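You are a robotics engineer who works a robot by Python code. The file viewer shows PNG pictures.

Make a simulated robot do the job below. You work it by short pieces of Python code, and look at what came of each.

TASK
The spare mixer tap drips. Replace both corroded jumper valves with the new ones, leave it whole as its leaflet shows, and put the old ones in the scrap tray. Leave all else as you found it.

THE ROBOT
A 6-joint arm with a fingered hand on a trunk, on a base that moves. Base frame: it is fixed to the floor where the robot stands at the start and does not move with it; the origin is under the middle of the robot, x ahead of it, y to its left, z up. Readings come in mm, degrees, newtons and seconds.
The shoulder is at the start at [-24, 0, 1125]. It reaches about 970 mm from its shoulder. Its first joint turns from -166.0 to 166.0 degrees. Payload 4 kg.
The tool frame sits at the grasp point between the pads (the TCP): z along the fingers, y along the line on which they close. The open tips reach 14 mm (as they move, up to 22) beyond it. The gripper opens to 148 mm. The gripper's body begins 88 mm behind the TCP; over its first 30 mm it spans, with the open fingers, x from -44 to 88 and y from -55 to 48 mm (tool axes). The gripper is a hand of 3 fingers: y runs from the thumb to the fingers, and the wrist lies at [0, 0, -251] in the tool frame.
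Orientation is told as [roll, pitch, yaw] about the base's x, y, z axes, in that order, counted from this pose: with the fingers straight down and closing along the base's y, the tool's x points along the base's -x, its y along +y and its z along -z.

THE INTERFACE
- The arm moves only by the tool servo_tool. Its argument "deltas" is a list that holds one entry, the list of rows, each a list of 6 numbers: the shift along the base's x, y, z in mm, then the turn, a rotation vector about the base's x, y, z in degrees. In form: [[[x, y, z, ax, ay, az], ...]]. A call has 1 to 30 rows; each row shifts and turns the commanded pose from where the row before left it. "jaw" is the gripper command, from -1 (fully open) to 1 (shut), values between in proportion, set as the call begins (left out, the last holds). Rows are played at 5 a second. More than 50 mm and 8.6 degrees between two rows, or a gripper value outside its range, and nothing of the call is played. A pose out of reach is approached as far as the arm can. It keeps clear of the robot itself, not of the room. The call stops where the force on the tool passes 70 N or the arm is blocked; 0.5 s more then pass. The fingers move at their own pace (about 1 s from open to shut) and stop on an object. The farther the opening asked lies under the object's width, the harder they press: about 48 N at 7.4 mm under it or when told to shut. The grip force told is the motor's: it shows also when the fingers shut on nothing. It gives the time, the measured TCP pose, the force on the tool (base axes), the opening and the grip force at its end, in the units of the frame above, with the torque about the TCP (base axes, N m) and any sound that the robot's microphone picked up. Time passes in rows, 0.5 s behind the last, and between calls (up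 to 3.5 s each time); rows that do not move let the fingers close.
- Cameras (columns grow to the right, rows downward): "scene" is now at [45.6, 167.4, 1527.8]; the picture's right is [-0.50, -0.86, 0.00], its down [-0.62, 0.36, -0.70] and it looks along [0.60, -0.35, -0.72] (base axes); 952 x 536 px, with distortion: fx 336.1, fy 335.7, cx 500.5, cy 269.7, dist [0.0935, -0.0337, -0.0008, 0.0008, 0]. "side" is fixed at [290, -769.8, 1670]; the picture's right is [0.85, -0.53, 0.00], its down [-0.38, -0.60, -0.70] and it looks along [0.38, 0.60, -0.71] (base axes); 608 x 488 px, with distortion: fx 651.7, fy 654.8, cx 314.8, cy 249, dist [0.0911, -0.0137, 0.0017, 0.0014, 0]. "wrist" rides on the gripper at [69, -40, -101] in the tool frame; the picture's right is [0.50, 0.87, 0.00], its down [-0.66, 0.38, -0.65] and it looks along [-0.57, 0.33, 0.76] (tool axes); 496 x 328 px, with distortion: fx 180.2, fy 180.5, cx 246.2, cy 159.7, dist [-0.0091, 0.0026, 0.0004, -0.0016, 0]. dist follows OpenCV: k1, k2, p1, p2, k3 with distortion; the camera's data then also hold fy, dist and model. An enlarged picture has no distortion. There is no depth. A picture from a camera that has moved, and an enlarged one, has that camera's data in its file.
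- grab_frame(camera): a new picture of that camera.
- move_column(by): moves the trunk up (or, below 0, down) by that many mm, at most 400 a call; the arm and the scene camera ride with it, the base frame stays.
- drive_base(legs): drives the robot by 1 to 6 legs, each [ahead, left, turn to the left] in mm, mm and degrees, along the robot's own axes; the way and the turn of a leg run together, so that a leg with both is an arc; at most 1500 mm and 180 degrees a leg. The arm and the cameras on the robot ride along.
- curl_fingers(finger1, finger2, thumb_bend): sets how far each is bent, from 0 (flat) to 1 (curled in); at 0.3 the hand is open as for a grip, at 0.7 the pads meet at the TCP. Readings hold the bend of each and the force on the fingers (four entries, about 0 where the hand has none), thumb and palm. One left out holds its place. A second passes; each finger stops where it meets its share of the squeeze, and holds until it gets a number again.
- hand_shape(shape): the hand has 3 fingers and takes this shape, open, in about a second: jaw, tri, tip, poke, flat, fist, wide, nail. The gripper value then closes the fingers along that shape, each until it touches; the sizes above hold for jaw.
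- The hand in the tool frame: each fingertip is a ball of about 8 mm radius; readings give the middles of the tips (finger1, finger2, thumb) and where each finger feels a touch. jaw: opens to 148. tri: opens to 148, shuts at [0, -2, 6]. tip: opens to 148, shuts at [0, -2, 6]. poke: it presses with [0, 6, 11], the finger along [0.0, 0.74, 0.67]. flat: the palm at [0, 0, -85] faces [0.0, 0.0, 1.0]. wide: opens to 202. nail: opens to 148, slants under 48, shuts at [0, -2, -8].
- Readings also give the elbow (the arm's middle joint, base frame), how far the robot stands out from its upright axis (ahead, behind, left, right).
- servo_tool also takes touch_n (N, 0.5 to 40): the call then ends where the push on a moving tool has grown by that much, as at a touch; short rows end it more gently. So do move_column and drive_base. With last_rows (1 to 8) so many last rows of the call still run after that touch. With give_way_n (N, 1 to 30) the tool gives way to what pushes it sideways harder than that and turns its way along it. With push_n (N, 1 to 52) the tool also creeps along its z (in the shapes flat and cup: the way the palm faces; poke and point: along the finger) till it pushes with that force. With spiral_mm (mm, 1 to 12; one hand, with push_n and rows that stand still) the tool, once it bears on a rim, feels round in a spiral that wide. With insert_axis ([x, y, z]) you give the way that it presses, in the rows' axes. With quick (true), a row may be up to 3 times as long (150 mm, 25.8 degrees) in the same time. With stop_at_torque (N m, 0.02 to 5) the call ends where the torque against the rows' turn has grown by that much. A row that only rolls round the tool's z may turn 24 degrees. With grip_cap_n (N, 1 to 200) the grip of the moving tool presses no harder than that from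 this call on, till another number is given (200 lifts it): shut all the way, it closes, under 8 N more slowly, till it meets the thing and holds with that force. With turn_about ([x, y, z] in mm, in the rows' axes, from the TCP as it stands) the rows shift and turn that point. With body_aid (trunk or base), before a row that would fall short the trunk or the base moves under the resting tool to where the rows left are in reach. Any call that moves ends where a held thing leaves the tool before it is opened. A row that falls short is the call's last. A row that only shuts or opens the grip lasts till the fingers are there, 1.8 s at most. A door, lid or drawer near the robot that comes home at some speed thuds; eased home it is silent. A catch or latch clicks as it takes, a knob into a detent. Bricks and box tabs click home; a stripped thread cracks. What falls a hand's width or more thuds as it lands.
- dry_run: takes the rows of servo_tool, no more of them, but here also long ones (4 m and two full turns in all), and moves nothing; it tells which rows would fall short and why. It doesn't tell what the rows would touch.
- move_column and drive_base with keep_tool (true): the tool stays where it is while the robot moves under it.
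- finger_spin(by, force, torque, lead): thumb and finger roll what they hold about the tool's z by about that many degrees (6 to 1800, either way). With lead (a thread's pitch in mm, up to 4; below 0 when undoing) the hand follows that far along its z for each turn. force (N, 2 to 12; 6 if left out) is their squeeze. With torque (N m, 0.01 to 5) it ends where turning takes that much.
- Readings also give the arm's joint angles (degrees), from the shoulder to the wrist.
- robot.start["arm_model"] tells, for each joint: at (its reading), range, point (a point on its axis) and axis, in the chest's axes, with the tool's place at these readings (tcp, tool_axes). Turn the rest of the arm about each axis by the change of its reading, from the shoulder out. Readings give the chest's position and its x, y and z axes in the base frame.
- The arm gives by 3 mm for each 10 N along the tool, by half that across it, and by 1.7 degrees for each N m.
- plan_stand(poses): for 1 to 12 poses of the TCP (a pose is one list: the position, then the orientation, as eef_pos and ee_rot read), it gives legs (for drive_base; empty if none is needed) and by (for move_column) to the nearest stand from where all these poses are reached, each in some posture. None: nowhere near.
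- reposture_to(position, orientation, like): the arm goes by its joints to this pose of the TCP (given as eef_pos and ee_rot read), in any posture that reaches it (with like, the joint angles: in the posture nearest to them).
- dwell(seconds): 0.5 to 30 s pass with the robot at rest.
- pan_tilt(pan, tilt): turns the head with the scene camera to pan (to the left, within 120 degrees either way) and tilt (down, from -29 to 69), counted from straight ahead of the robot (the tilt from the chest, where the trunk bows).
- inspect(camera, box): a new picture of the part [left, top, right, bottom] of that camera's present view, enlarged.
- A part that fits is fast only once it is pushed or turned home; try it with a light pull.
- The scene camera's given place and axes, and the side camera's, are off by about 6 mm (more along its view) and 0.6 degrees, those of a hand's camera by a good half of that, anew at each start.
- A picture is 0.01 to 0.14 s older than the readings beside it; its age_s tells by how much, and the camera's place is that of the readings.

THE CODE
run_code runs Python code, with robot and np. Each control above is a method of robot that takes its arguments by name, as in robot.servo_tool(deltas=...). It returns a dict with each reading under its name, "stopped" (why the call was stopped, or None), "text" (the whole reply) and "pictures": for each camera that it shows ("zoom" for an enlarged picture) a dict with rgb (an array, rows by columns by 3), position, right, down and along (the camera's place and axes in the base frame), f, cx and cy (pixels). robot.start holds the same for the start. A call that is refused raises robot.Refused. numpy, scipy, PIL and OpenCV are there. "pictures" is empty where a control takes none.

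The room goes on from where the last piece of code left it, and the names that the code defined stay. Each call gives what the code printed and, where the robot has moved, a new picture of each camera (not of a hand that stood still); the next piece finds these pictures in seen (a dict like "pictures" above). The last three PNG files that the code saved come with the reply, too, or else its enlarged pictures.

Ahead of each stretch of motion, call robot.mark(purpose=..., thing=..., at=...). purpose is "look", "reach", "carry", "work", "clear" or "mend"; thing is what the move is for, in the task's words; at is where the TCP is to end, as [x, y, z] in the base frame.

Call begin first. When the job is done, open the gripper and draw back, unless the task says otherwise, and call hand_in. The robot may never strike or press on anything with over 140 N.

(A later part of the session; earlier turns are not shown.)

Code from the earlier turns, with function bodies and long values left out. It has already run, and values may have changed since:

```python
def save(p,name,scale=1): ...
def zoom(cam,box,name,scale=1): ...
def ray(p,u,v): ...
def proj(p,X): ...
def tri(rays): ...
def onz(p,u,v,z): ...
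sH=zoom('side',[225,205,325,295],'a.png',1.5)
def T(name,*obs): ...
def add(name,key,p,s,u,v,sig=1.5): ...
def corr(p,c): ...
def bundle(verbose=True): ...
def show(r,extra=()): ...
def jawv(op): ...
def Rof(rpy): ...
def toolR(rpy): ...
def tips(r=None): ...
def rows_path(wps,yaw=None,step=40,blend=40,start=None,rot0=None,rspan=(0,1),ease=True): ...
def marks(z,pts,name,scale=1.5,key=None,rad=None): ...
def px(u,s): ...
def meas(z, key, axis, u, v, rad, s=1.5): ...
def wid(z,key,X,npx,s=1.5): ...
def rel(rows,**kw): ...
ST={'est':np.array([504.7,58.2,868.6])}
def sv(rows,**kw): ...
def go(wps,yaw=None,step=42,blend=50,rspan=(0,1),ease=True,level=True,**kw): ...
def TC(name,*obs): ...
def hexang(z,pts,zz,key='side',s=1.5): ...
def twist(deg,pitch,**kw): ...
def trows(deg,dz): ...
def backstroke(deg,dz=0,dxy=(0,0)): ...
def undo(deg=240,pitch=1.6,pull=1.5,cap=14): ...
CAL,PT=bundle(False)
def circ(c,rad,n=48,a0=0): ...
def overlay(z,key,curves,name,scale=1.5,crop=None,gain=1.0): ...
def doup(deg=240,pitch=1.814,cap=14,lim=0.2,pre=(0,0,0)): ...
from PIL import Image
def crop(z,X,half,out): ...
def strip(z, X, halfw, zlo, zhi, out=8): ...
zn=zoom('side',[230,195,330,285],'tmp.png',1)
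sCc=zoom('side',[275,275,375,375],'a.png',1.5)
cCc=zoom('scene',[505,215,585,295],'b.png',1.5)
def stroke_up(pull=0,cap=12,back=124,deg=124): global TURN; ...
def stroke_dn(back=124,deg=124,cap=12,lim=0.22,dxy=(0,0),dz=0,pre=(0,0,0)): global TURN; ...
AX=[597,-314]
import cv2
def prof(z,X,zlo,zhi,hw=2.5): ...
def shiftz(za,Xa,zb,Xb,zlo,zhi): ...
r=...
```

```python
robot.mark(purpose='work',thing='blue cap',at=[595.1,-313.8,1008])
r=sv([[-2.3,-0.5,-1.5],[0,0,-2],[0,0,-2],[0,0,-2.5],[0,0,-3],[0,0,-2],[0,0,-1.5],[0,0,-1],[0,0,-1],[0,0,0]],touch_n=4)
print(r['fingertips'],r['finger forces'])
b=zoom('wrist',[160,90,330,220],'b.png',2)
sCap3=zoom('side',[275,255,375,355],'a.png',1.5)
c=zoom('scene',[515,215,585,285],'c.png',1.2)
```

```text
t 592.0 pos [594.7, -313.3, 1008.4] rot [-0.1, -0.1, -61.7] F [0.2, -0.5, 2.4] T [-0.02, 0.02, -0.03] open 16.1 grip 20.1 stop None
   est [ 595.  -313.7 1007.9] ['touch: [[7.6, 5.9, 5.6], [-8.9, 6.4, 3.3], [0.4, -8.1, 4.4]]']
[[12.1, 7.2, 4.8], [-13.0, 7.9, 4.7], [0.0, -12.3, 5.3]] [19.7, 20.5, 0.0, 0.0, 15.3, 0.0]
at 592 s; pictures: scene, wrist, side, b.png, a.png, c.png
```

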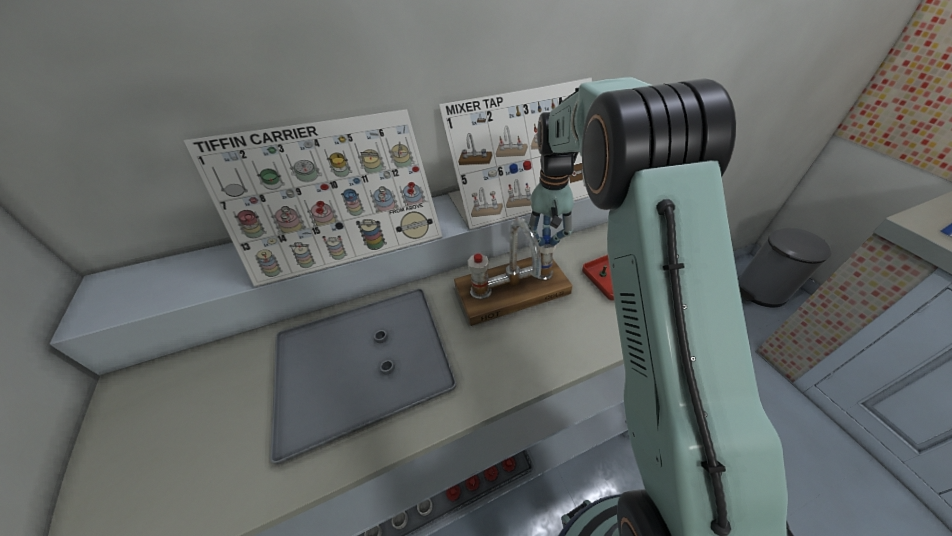

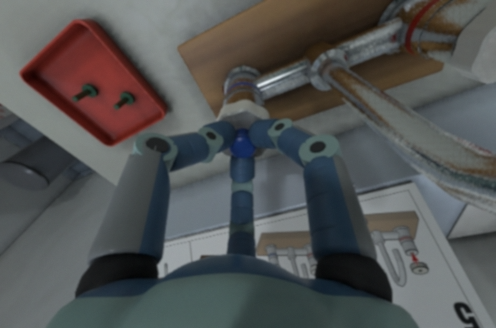

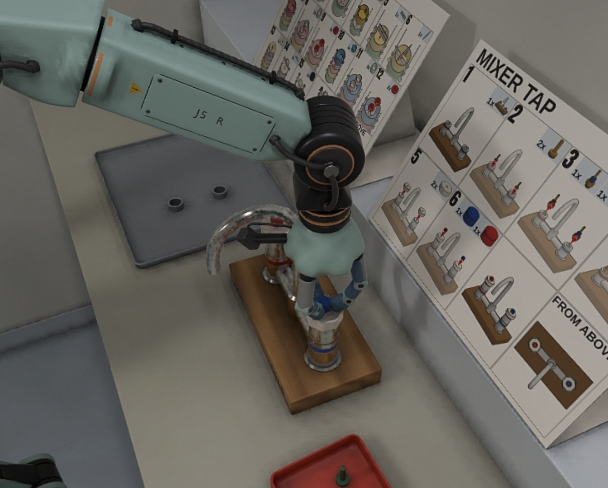

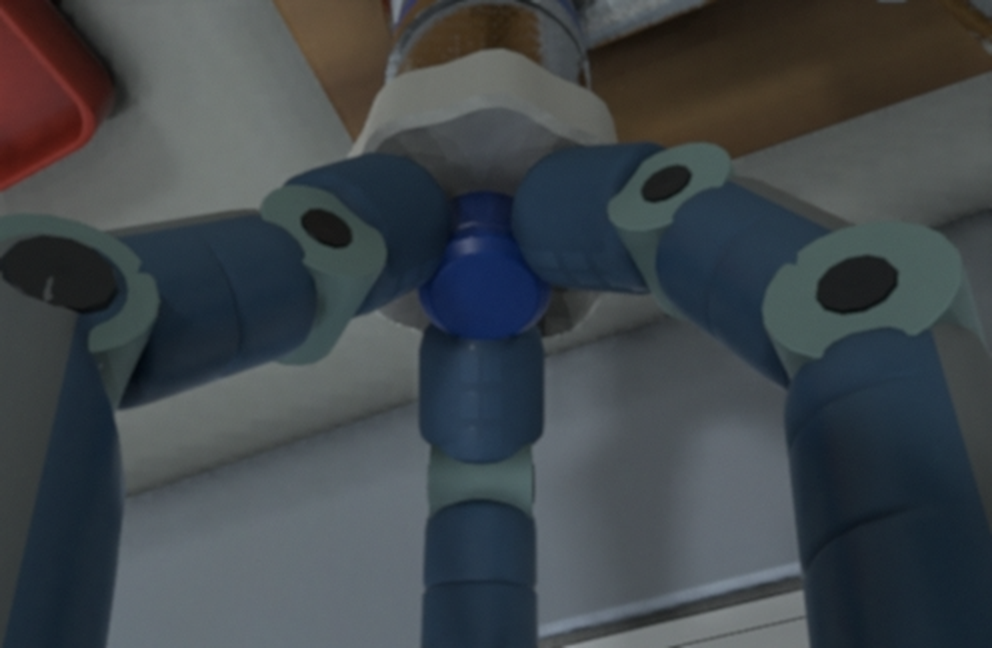

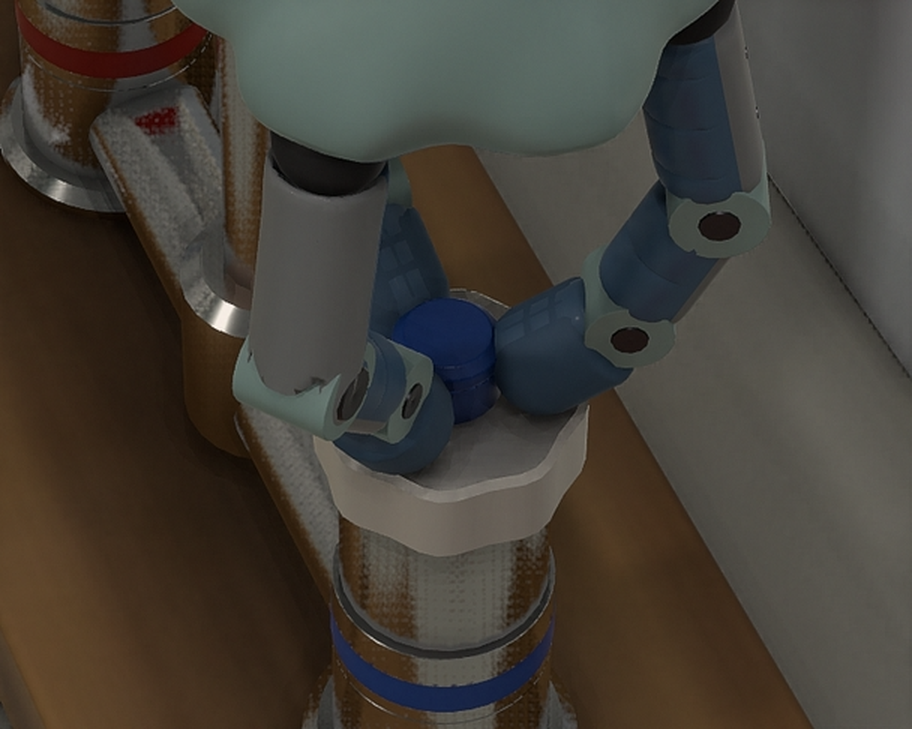

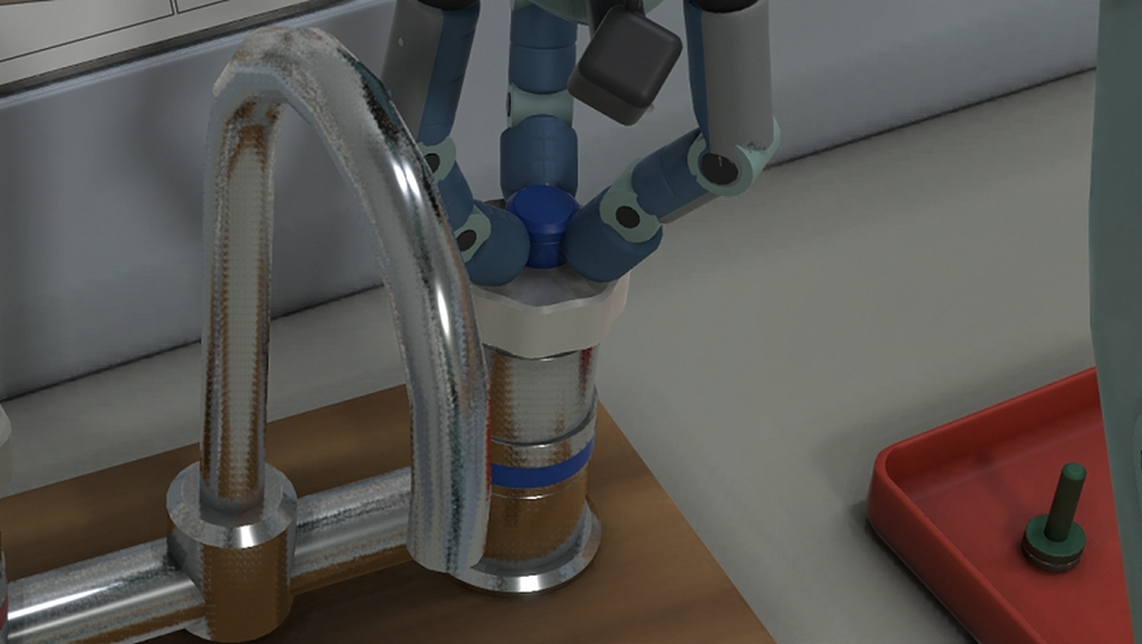

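```python
r=sv([[0.2,-0.1,-0.8]]+[[0,0,-0.8]]*6+[[0,0,0]]*2,touch_n=14)
print(r['fingertips'],r['finger forces'], r.get('heard'))
b=zoom('wrist',[160,90,330,220],'b.png',2)
sCap4=zoom('side',[275,255,375,355],'a.png',1.5)
```

```text
t 594.0 pos [595.0, -312.0, 1006.2] rot [-0.1, -0.2, -61.7] F [-1.5, 0.7, 12.3] T [0.06, 0.04, 0.02] open 16.8 grip 20.3 stop None
   est [ 595.1 -313.2 1003.4] ['mean force: [-0.94, 1.0, 11.61]', 'touch: [[7.8, 6.4, 5.2], [-9.0, 5.5, 3.9], [-0.1, -9.1, 5.0]]']
[[12.1, 7.2, 4.8], [-13.0, 7.9, 4.7], [0.0, -12.3, 5.3]] [23.9, 22.0, 0.0, 0.0, 18.7, 0.0] None
at 594 s; pictures: scene, wrist, side, b.png, a.png
```

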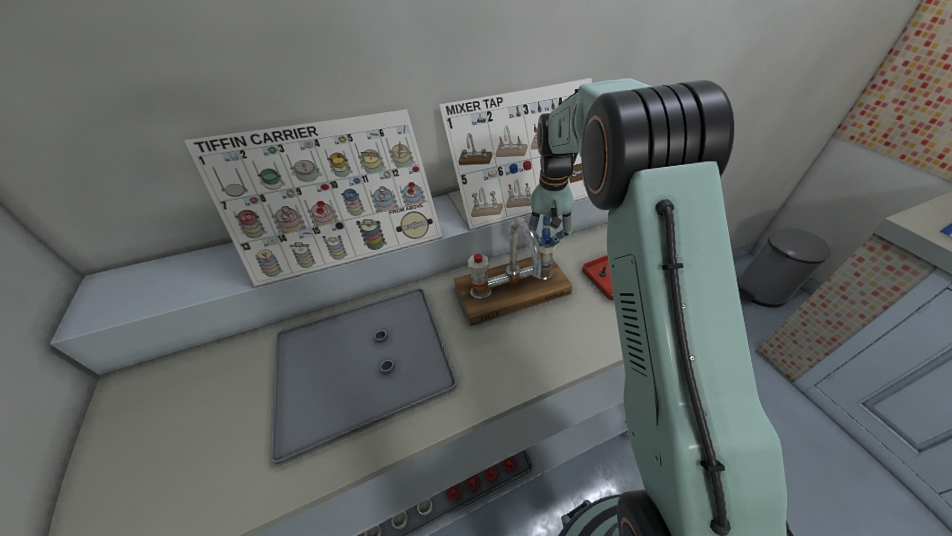

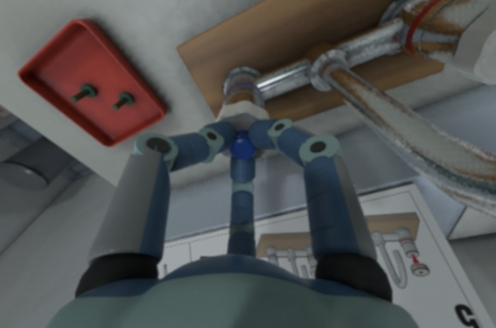

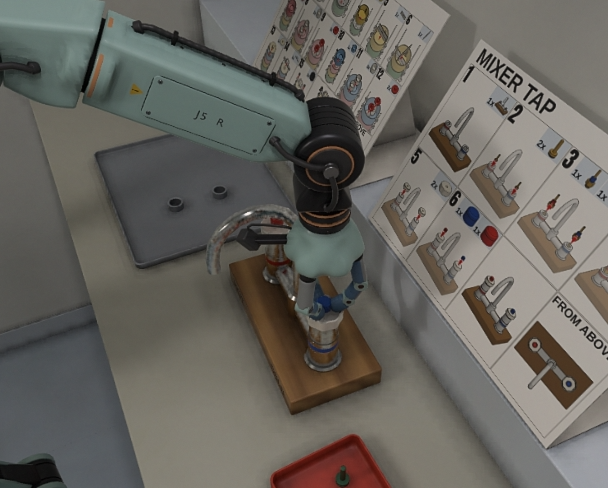

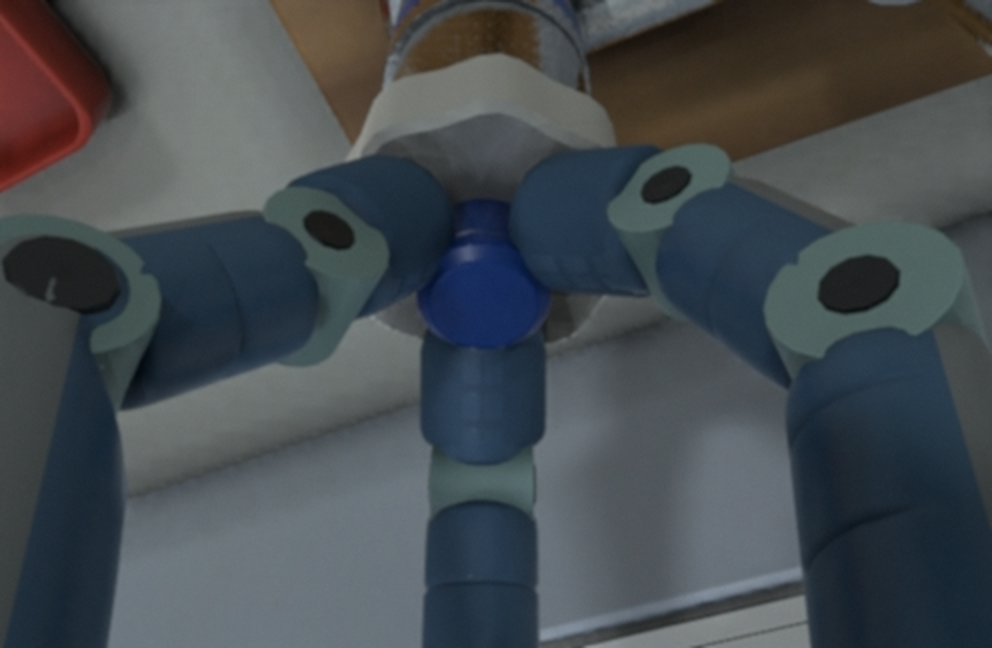

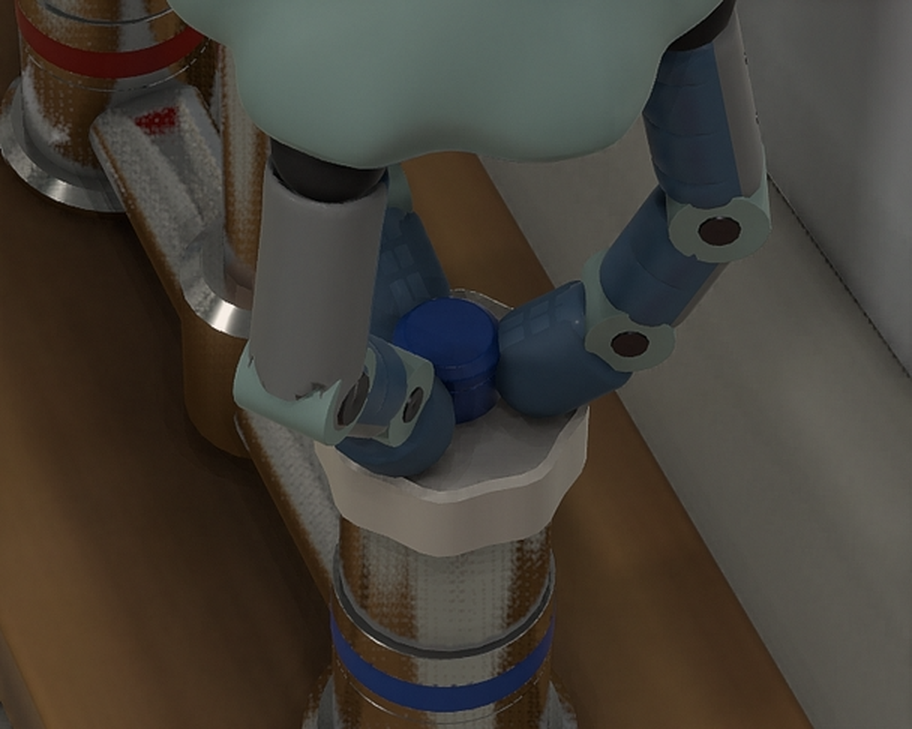

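```python
robot.mark(purpose='work',thing='blue cap',at=[596.5,-313.7,1009])
r=sv([[0,0,2.5],[0,0,2.2],[1.2,-0.3,1],[0,0,0]],op=27)
print(r['fingertips'],r['finger forces'], r.get('heard'))
b=zoom('wrist',[160,90,330,220],'b.png',2)
sCap5=zoom('side',[275,255,375,355],'a.png',1.5)
```

```text
t 595.2 pos [597.4, -314.2, 1007.8] rot [-0.2, -0.1, -61.7] F [0.7, 0.0, 1.1] T [-0.04, -0.01, -0.02] open 25.6 grip 0.0 stop None
   est [ 596.7 -313.7 1008.7] ['touch: [[15.3, 8.4, 14.0], [-16.7, 10.5, 14.7], [1.7, -21.5, 14.4]]']
[[16.3, 10.1, 5.2], [-16.5, 10.4, 4.7], [0.5, -20.2, 5.0]] [0.6, 0.6, 0.1, 0.0, 0.4, 0.1] None
at 595 s; pictures: scene, wrist, side, b.png, a.png
```

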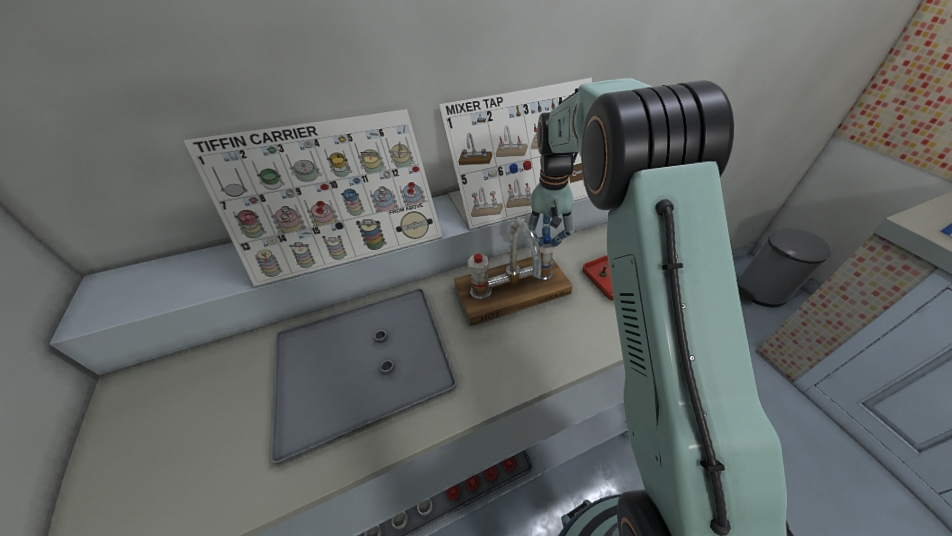

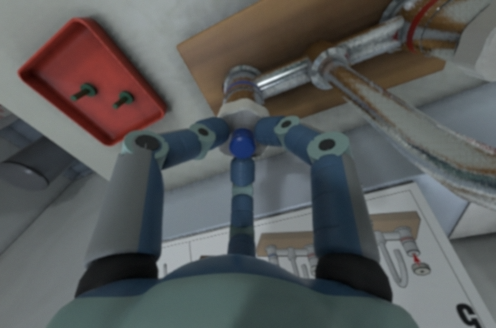

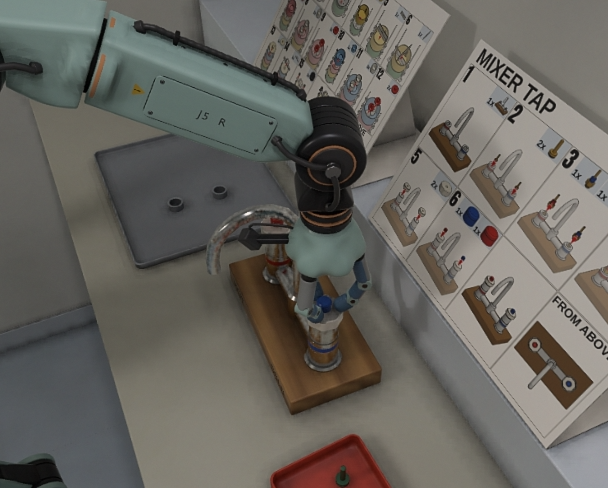

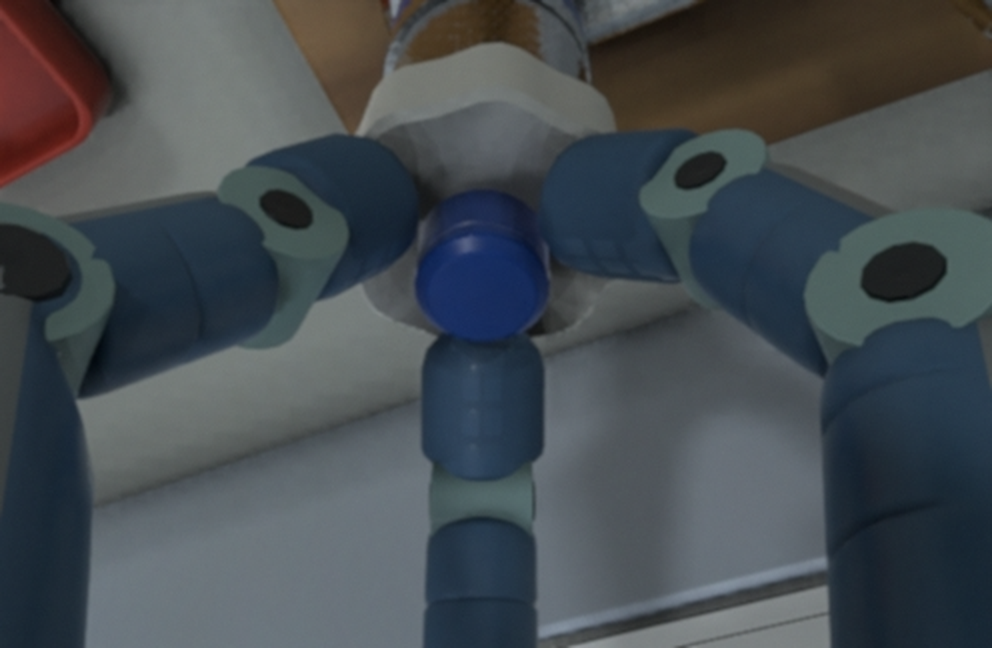

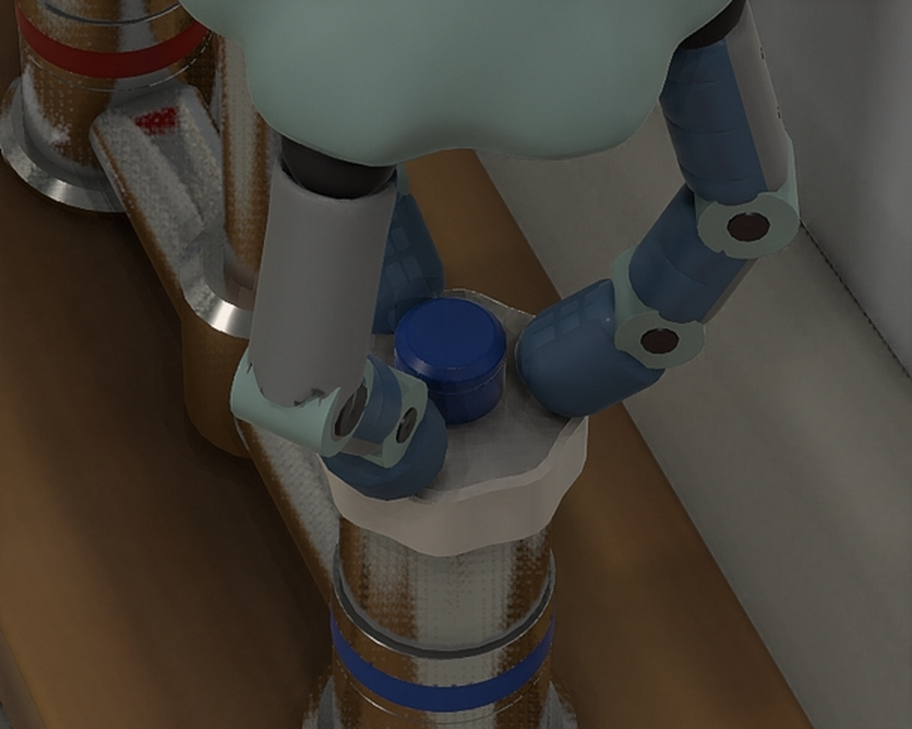

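```python
def strip2(z,key,X,halfw,zlo,zhi,out=8):
    q=corr(z,CAL[key]); d=np.array(X[:2])-q['position'][:2]; d/=np.linalg.norm(d); rt=np.array([d[1],-d[0]])
    xs=np.arange(-halfw,halfw,1/out); zs=np.arange(zhi,zlo,-1/out)
    XX,ZZ=np.meshgrid(xs,zs); P=np.stack([X[0]+XX*rt[0],X[1]+XX*rt[1],ZZ],-1)-q['position']
    al=P@q['along']; u=q['cx']+q['f']*(P@q['right'])/al; v=q['cy']+q['f']*(P@q['down'])/al
    return cv2.remap(z['rgb'],u.astype('f4'),v.astype('f4'),cv2.INTER_CUBIC)
sN=zoom('side',[304,288,344,320],'tmp.png',1)
cN=zoom('scene',[527,228,567,252],'tmp.png',1)
top=np.hstack([strip2(z,'side',AX,15,976,1022,16) for z in (sCc,sN)])
bot=np.hstack([strip2(z,'scene',[597.5,-312.7],15,980,1018,16) for z in (cCc,cN)])
Image.fromarray(np.clip(top*1.8,0,255).astype('uint8')).save('a.png')
Image.fromarray(np.clip(bot*1.6,0,255).astype('uint8')).save('b.png')
```

```text
at 595 s; pictures: tmp.png, a.png, b.png
```

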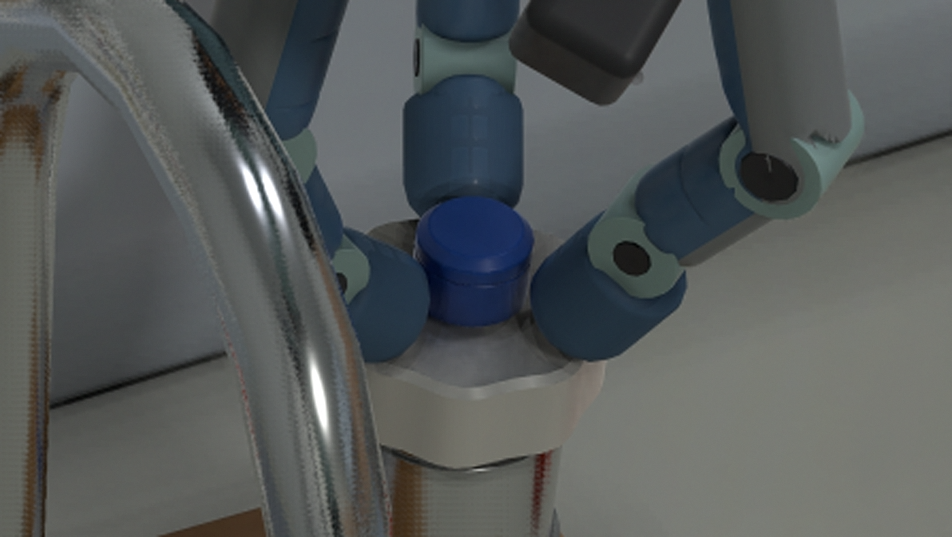

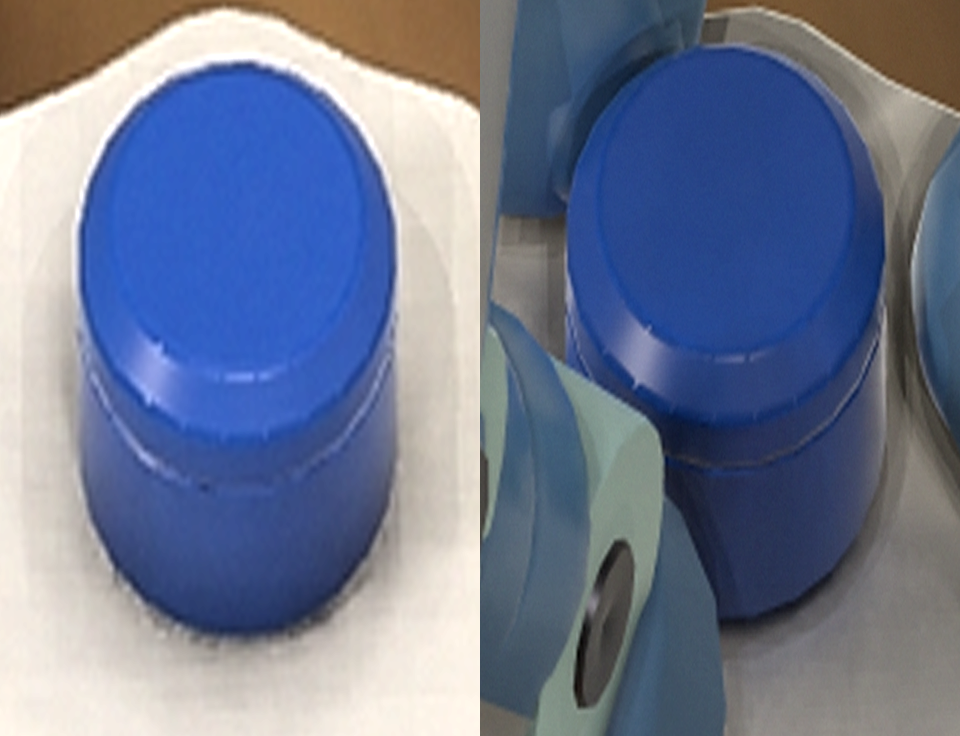

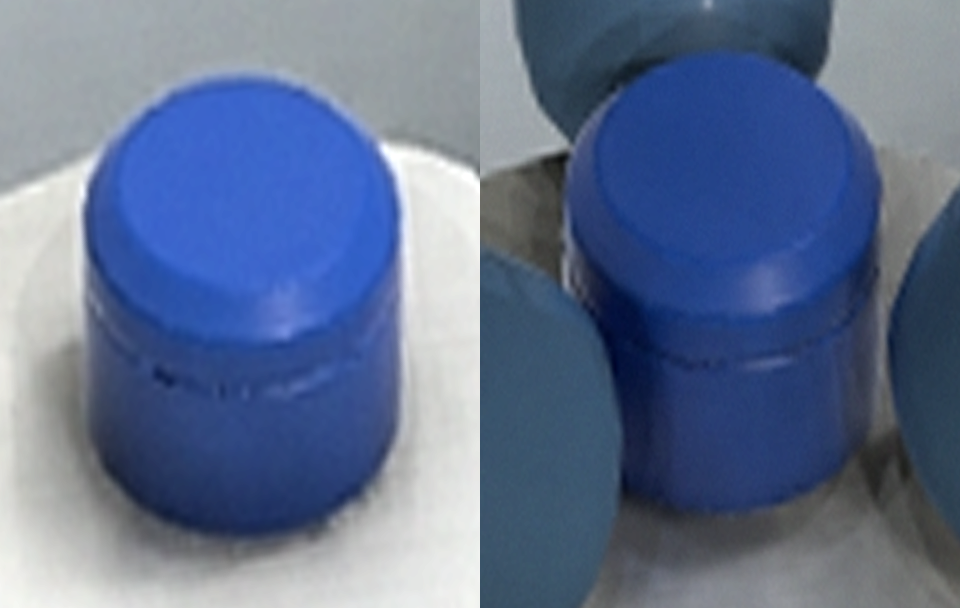

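```python
robot.mark(purpose='work',thing='blue cap',at=[597,-313.8,1020])
r=sv([[0,0,3],[0,0,8],[0,0,6],[0,0,1.5]])
print(r.get('heard'))
r=sv([[0,0,0]]*2+[[0,0,-2]]*3+[[0,0,-1.5]]*8+[[0,0,0]]*2,jaw=1,grip_cap_n=15,touch_n=28)
print(r['fingertips'],r['finger forces'], r.get('heard'))
sN2=zoom('side',[304,288,344,320],'tmp.png',1)
top=np.hstack([strip2(z,'side',AX,15,976,1022,16) for z in (sCc,sN,sN2)])
Image.fromarray(np.clip(top*1.8,0,255).astype('uint8')).save('a.png')
b=zoom('wrist',[160,90,330,220],'b.png',2)
```

```text
t 596.3 pos [596.8, -313.8, 1025.5] rot [-0.2, -0.1, -61.7] F [-0.6, -0.1, 0.5] T [0.0, 0.0, 0.03] open 28.1 grip 0.1 stop None
   est [ 596.7 -313.7 1026.7] []
None
t 600.5 pos [599.2, -314.4, 1023.2] rot [0.3, -0.8, -61.8] F [1.0, -0.4, 3.5] T [-0.03, 0.0, 0.02] open 0.2 grip 5.0 stop stopped in row 14: the force on the tool changed by as much as was asked; the commanded pose now lies on the row's line, as far along as the tool got
   est [ 597.4 -313.9 1023.2] ['heard: snap']
[[5.5, 2.4, 6.6], [-4.5, 4.1, 6.8], [-0.3, -6.2, 5.5]] [0.0, 0.0, 0.1, 0.1, 0.0, 0.0] snap
at 601 s; pictures: scene, wrist, side, tmp.png, a.png, b.png
```

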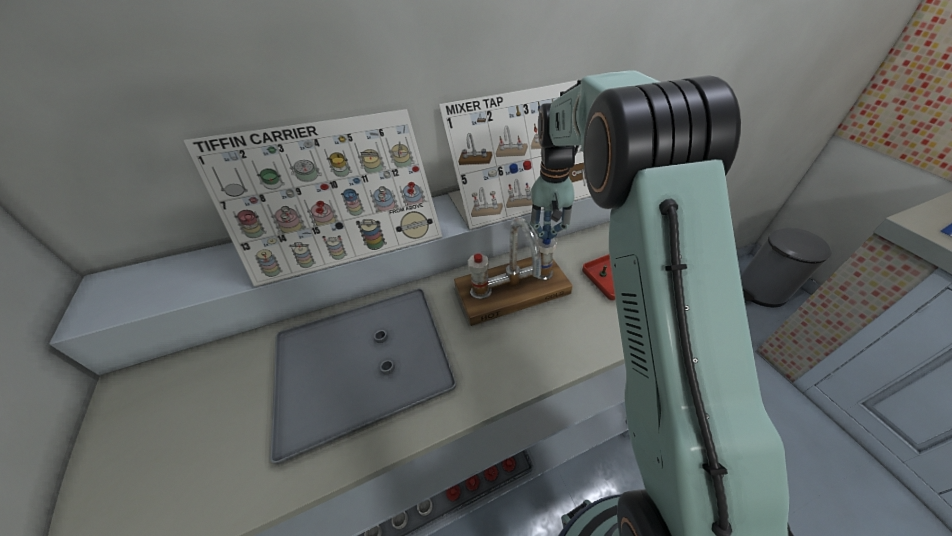

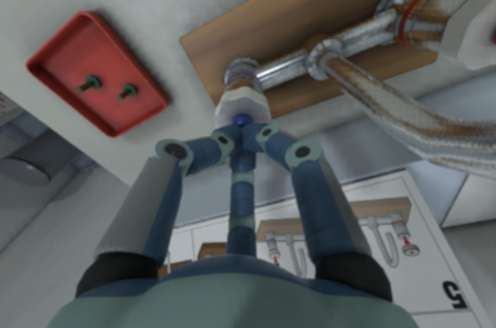

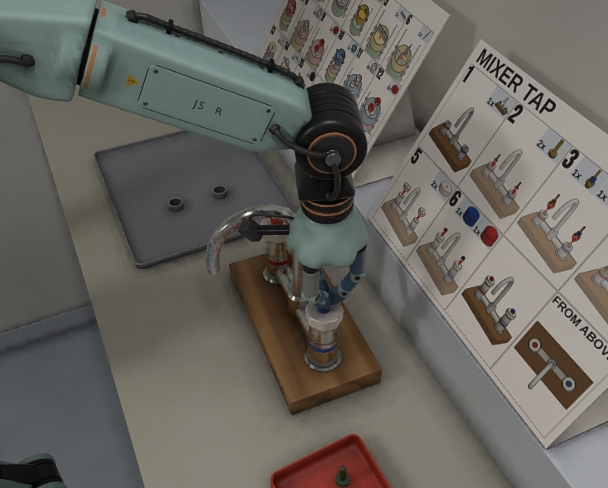

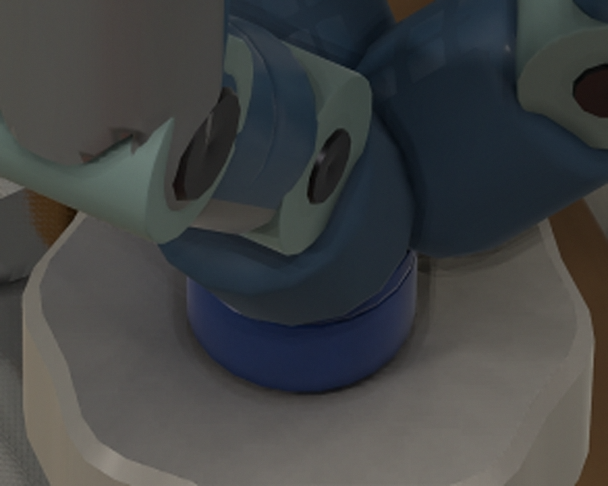

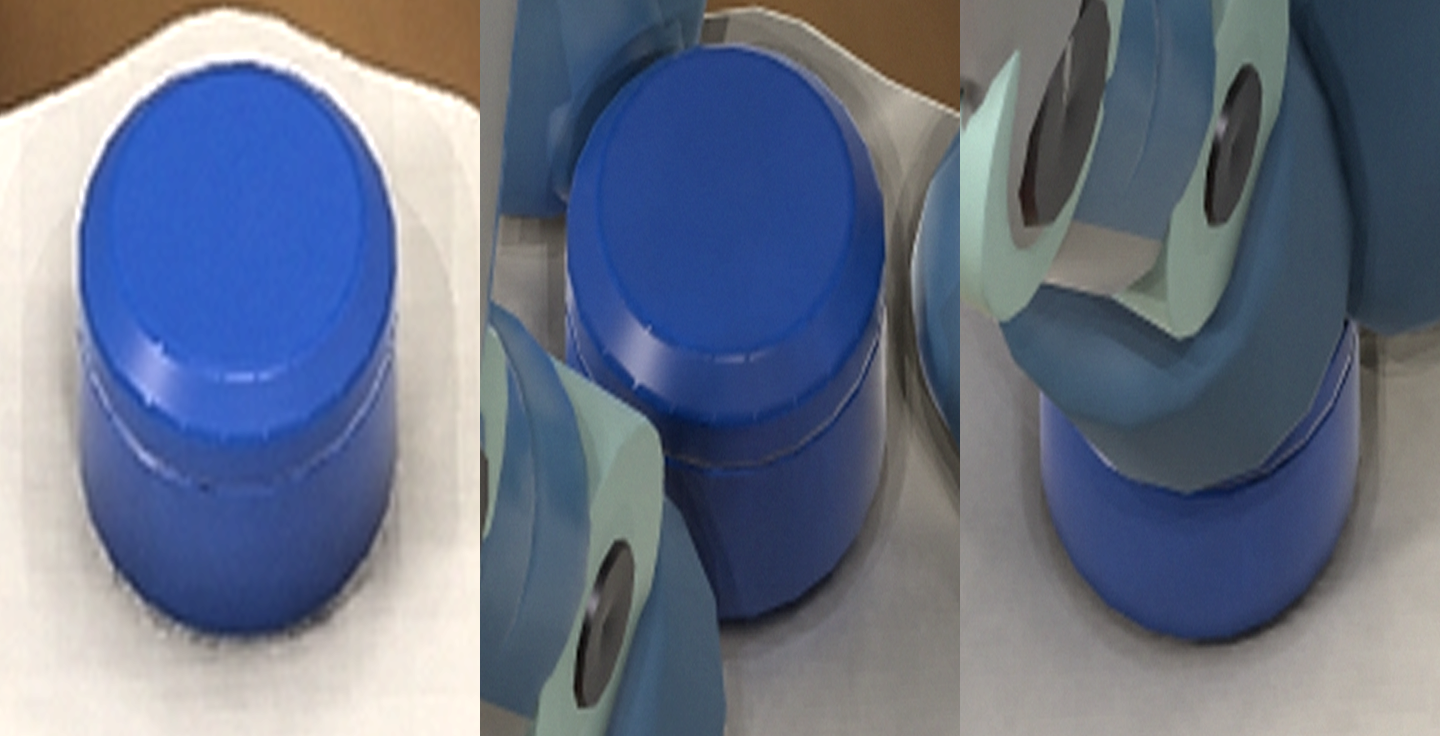

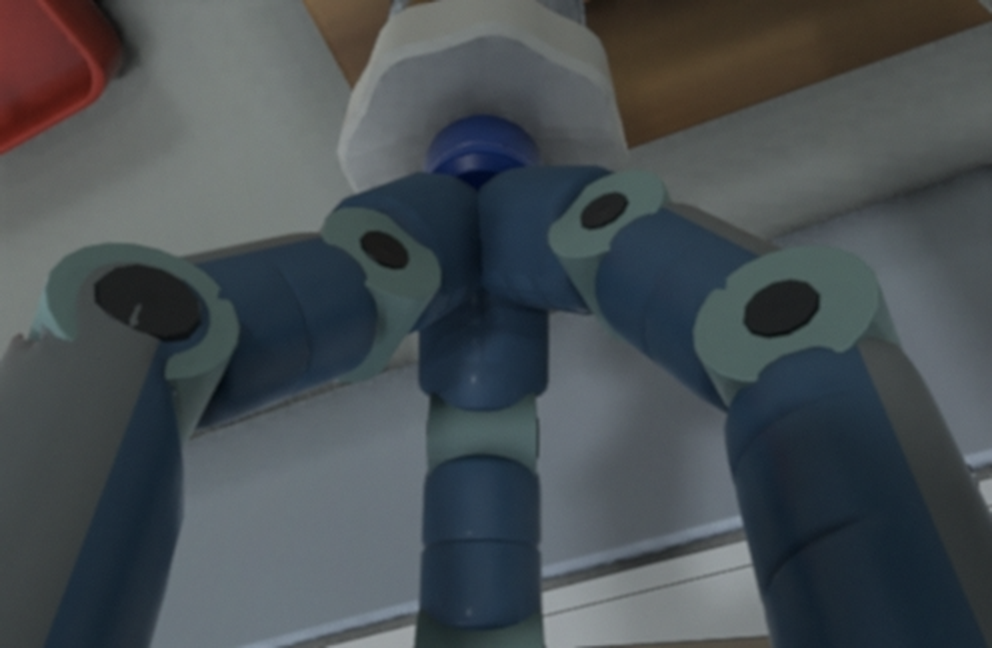

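```python
robot.mark(purpose='work',thing='blue cap',at=[597,-313.8,1010])
r=sv([[0,0,2],[0,0,0],[0,0,-3],[0,0,-6],[0,0,-5],[0,0,-2]],op=31)
r=sv([[0,0,0]]*4,jaw=1,grip_cap_n=16)
print(r['fingertips'],r['finger forces'])
r=sv([[0,0,0.6]]*3+[[0,0,0]]*3,touch_n=4)
print(r['fingertips'],r['finger forces'],r.get('heard'))
sN3=zoom('side',[304,288,344,320],'tmp.png',1)
top=np.hstack([strip2(z,'side',AX,15,976,1022,16) for z in (sCc,sN2,sN3)])
Image.fromarray(np.clip(top*1.8,0,255).astype('uint8')).save('a.png')
b=zoom('wrist',[160,90,330,220],'b.png',2)
```

```text
t 602.1 pos [598.0, -314.2, 1007.7] rot [0.3, -0.5, -61.7] F [0.0, 0.8, 1.6] T [0.02, 0.0, 0.0] open 30.6 grip 0.1 stop None
   est [ 597.6 -314.  1008.8] ['touch: [[20.3, 9.3, 15.4], -, -]']
t 603.6 pos [598.7, -315.3, 1007.6] rot [0.2, -0.6, -61.7] F [0.2, 1.9, 0.1] T [0.0, 0.01, -0.06] open 20.3 grip 13.1 stop None
   est [ 597.9 -314.4 1008.4] ['mean force: [0.3, 0.68, 1.31]', 'touch: [[10.2, 4.9, 4.7], [-6.2, 4.2, 4.2], [0.9, -11.0, 5.2]]']
[[13.1, 9.1, 4.7], [-11.3, 6.3, 3.7], [0.0, -16.6, 5.1]] [9.8, 7.5, 0.0, 0.1, 9.8, 0.0]
t 605.0 pos [599.1, -315.7, 1008.1] rot [0.2, -0.6, -61.7] F [0.0, 0.3, -3.5] T [0.01, 0.02, -0.01] open 19.6 grip 16.0 stop None
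   est [ 598.3 -314.8 1009.6] ['mean force: [0.36, -0.09, -3.53]', 'touch: [[10.8, 5.1, 4.7], [-5.9, 3.9, 4.0], [2.5, -11.6, 4.8]]']
[[13.6, 9.7, 5.9], [-9.9, 5.6, 4.2], [0.0, -16.6, 5.1]] [13.6, 9.6, 0.1, 0.0, 13.2, 0.0] None
at 605 s; pictures: scene, wrist, side, tmp.png, a.png, b.png
```

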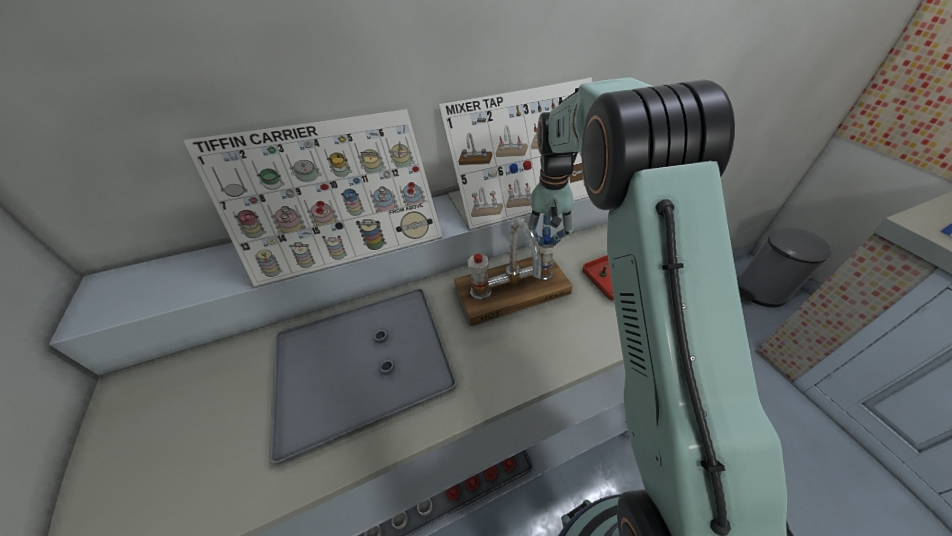

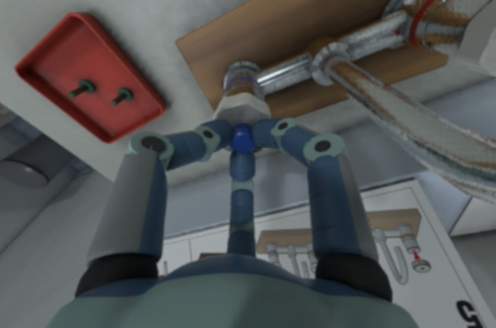

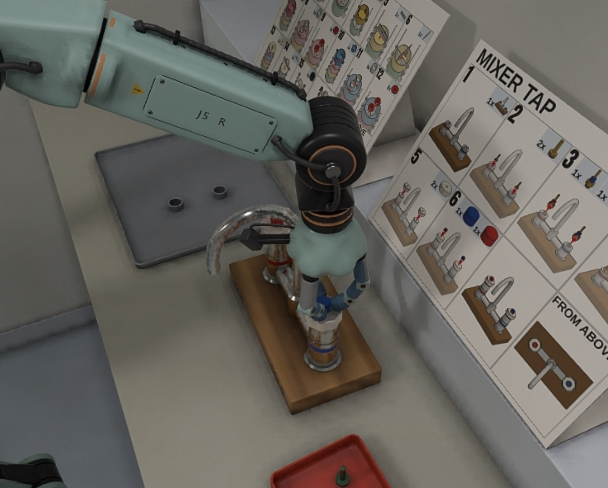

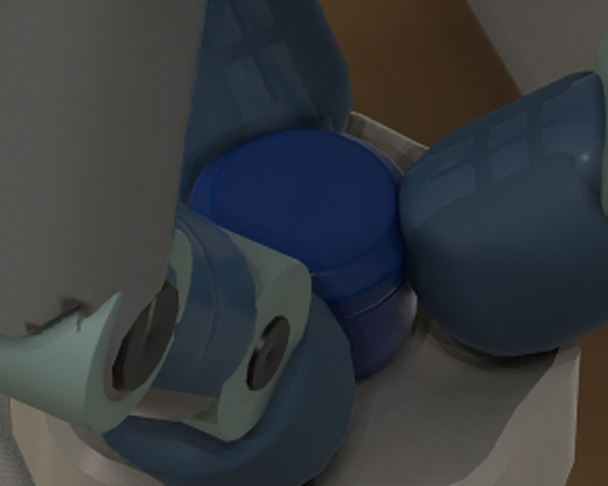

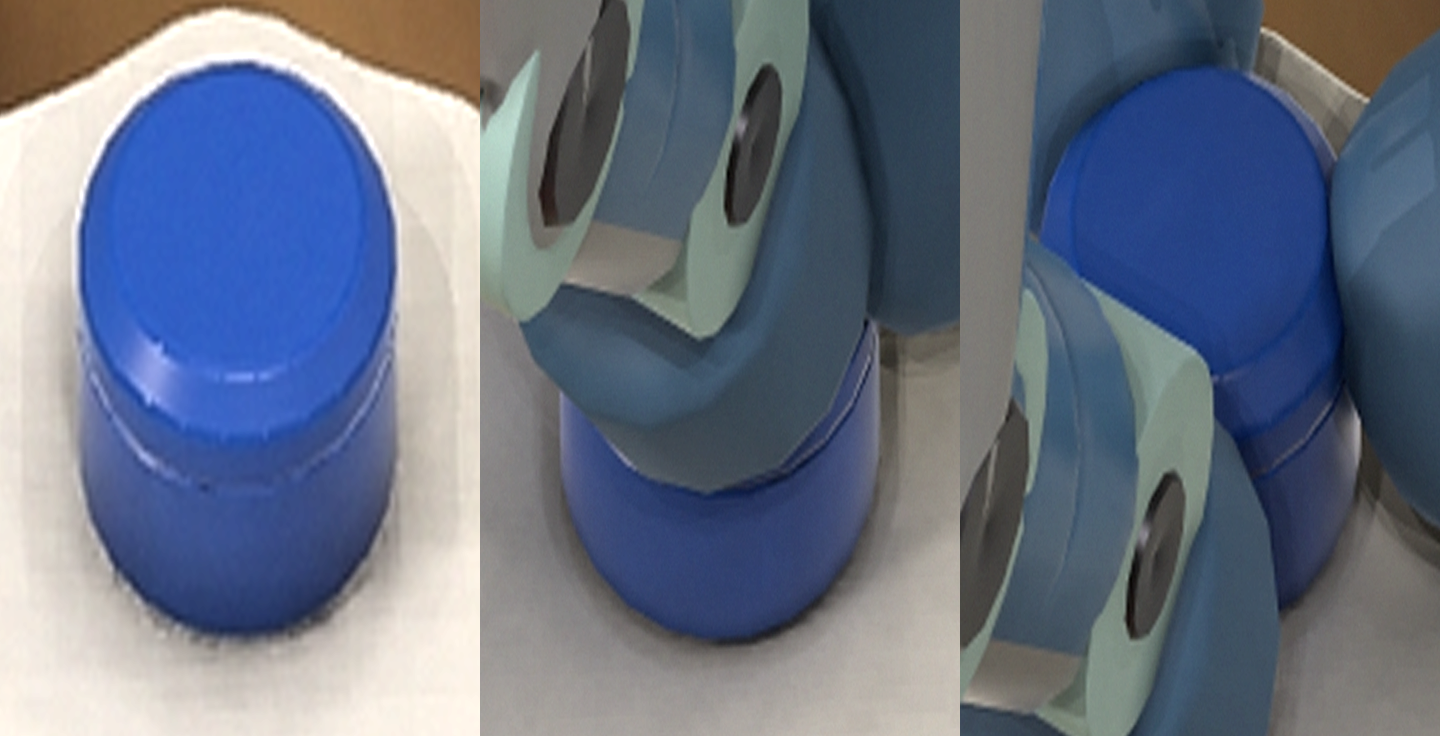

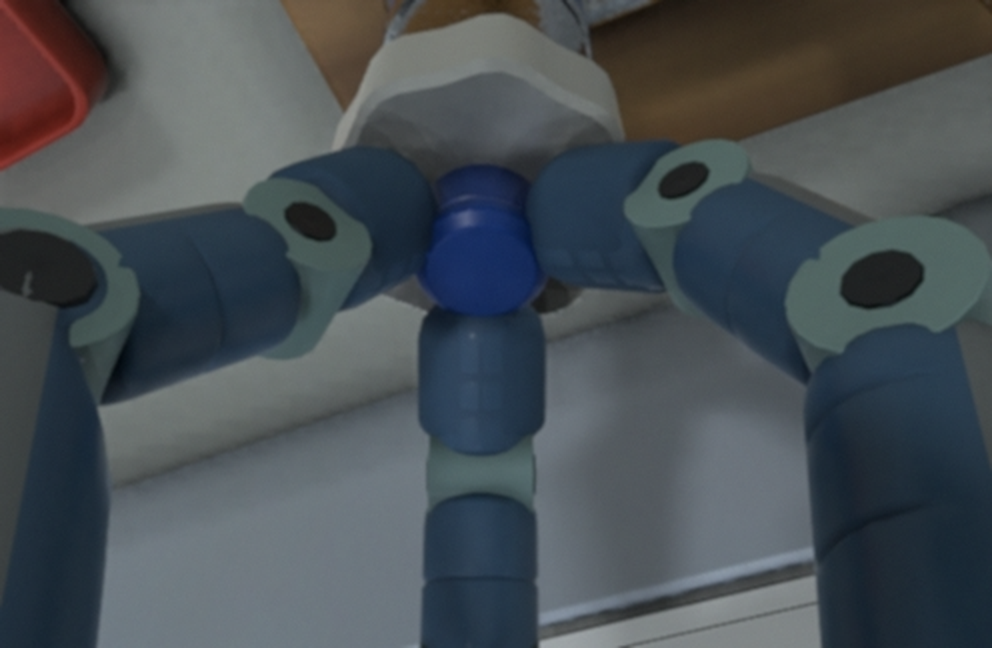

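```python
ST['est']=np.array([598.6,-315.2,1009.6])
robot.mark(purpose='clear',thing='blue cap',at=[598.6,-315.2,1040])
r=sv([[0,0,-0.8],[0,0,2],[0,0,10],[0,0,18]],op=33)
robot.mark(purpose='reach',thing='red cap',at=[624.9,-140,1027])
r=go([[598.6,-315.2,1152],[624.9,-140,1152],[624.9,-140,1028]],blend=55,step=45,jaw=1,grip_cap_n=15)
print(r['fingertips'])
zn4=zoom('side',[230,195,330,285],'tmp.png',1)
ims=[strip(sH,[615.6,-131.8],26,895,1005),strip(zn,[624.6,-139.8],26,895,1005),strip(zn4,[624.6,-139.8],26,895,1005)]
Image.fromarray(np.clip(np.hstack(ims)*1.6,0,255).astype('uint8')).save('a.png')
b=zoom('wrist',[160,90,330,220],'b.png',2)
```

```text
t 606.9 pos [598.4, -315.0, 1039.5] rot [0.3, -0.6, -61.7] F [-0.2, 0.2, -0.3] T [-0.01, -0.03, 0.02] open 33.0 grip 0.1 stop None
   est [ 598.5 -315.1 1039. ] []
t 609.3 pos [625.8, -139.8, 1026.8] rot [-0.2, 0.0, -61.8] F [-0.2, 0.5, 0.3] T [-0.02, 0.01, 0.02] open 0.1 grip 14.8 stop None
   est [ 625.2 -139.9 1027.6] []
[[5.1, 3.6, 6.9], [-5.9, 3.1, 6.4], [0.7, -6.1, 5.4]]
at 609 s; pictures: scene, wrist, side, tmp.png, a.png, b.png
```

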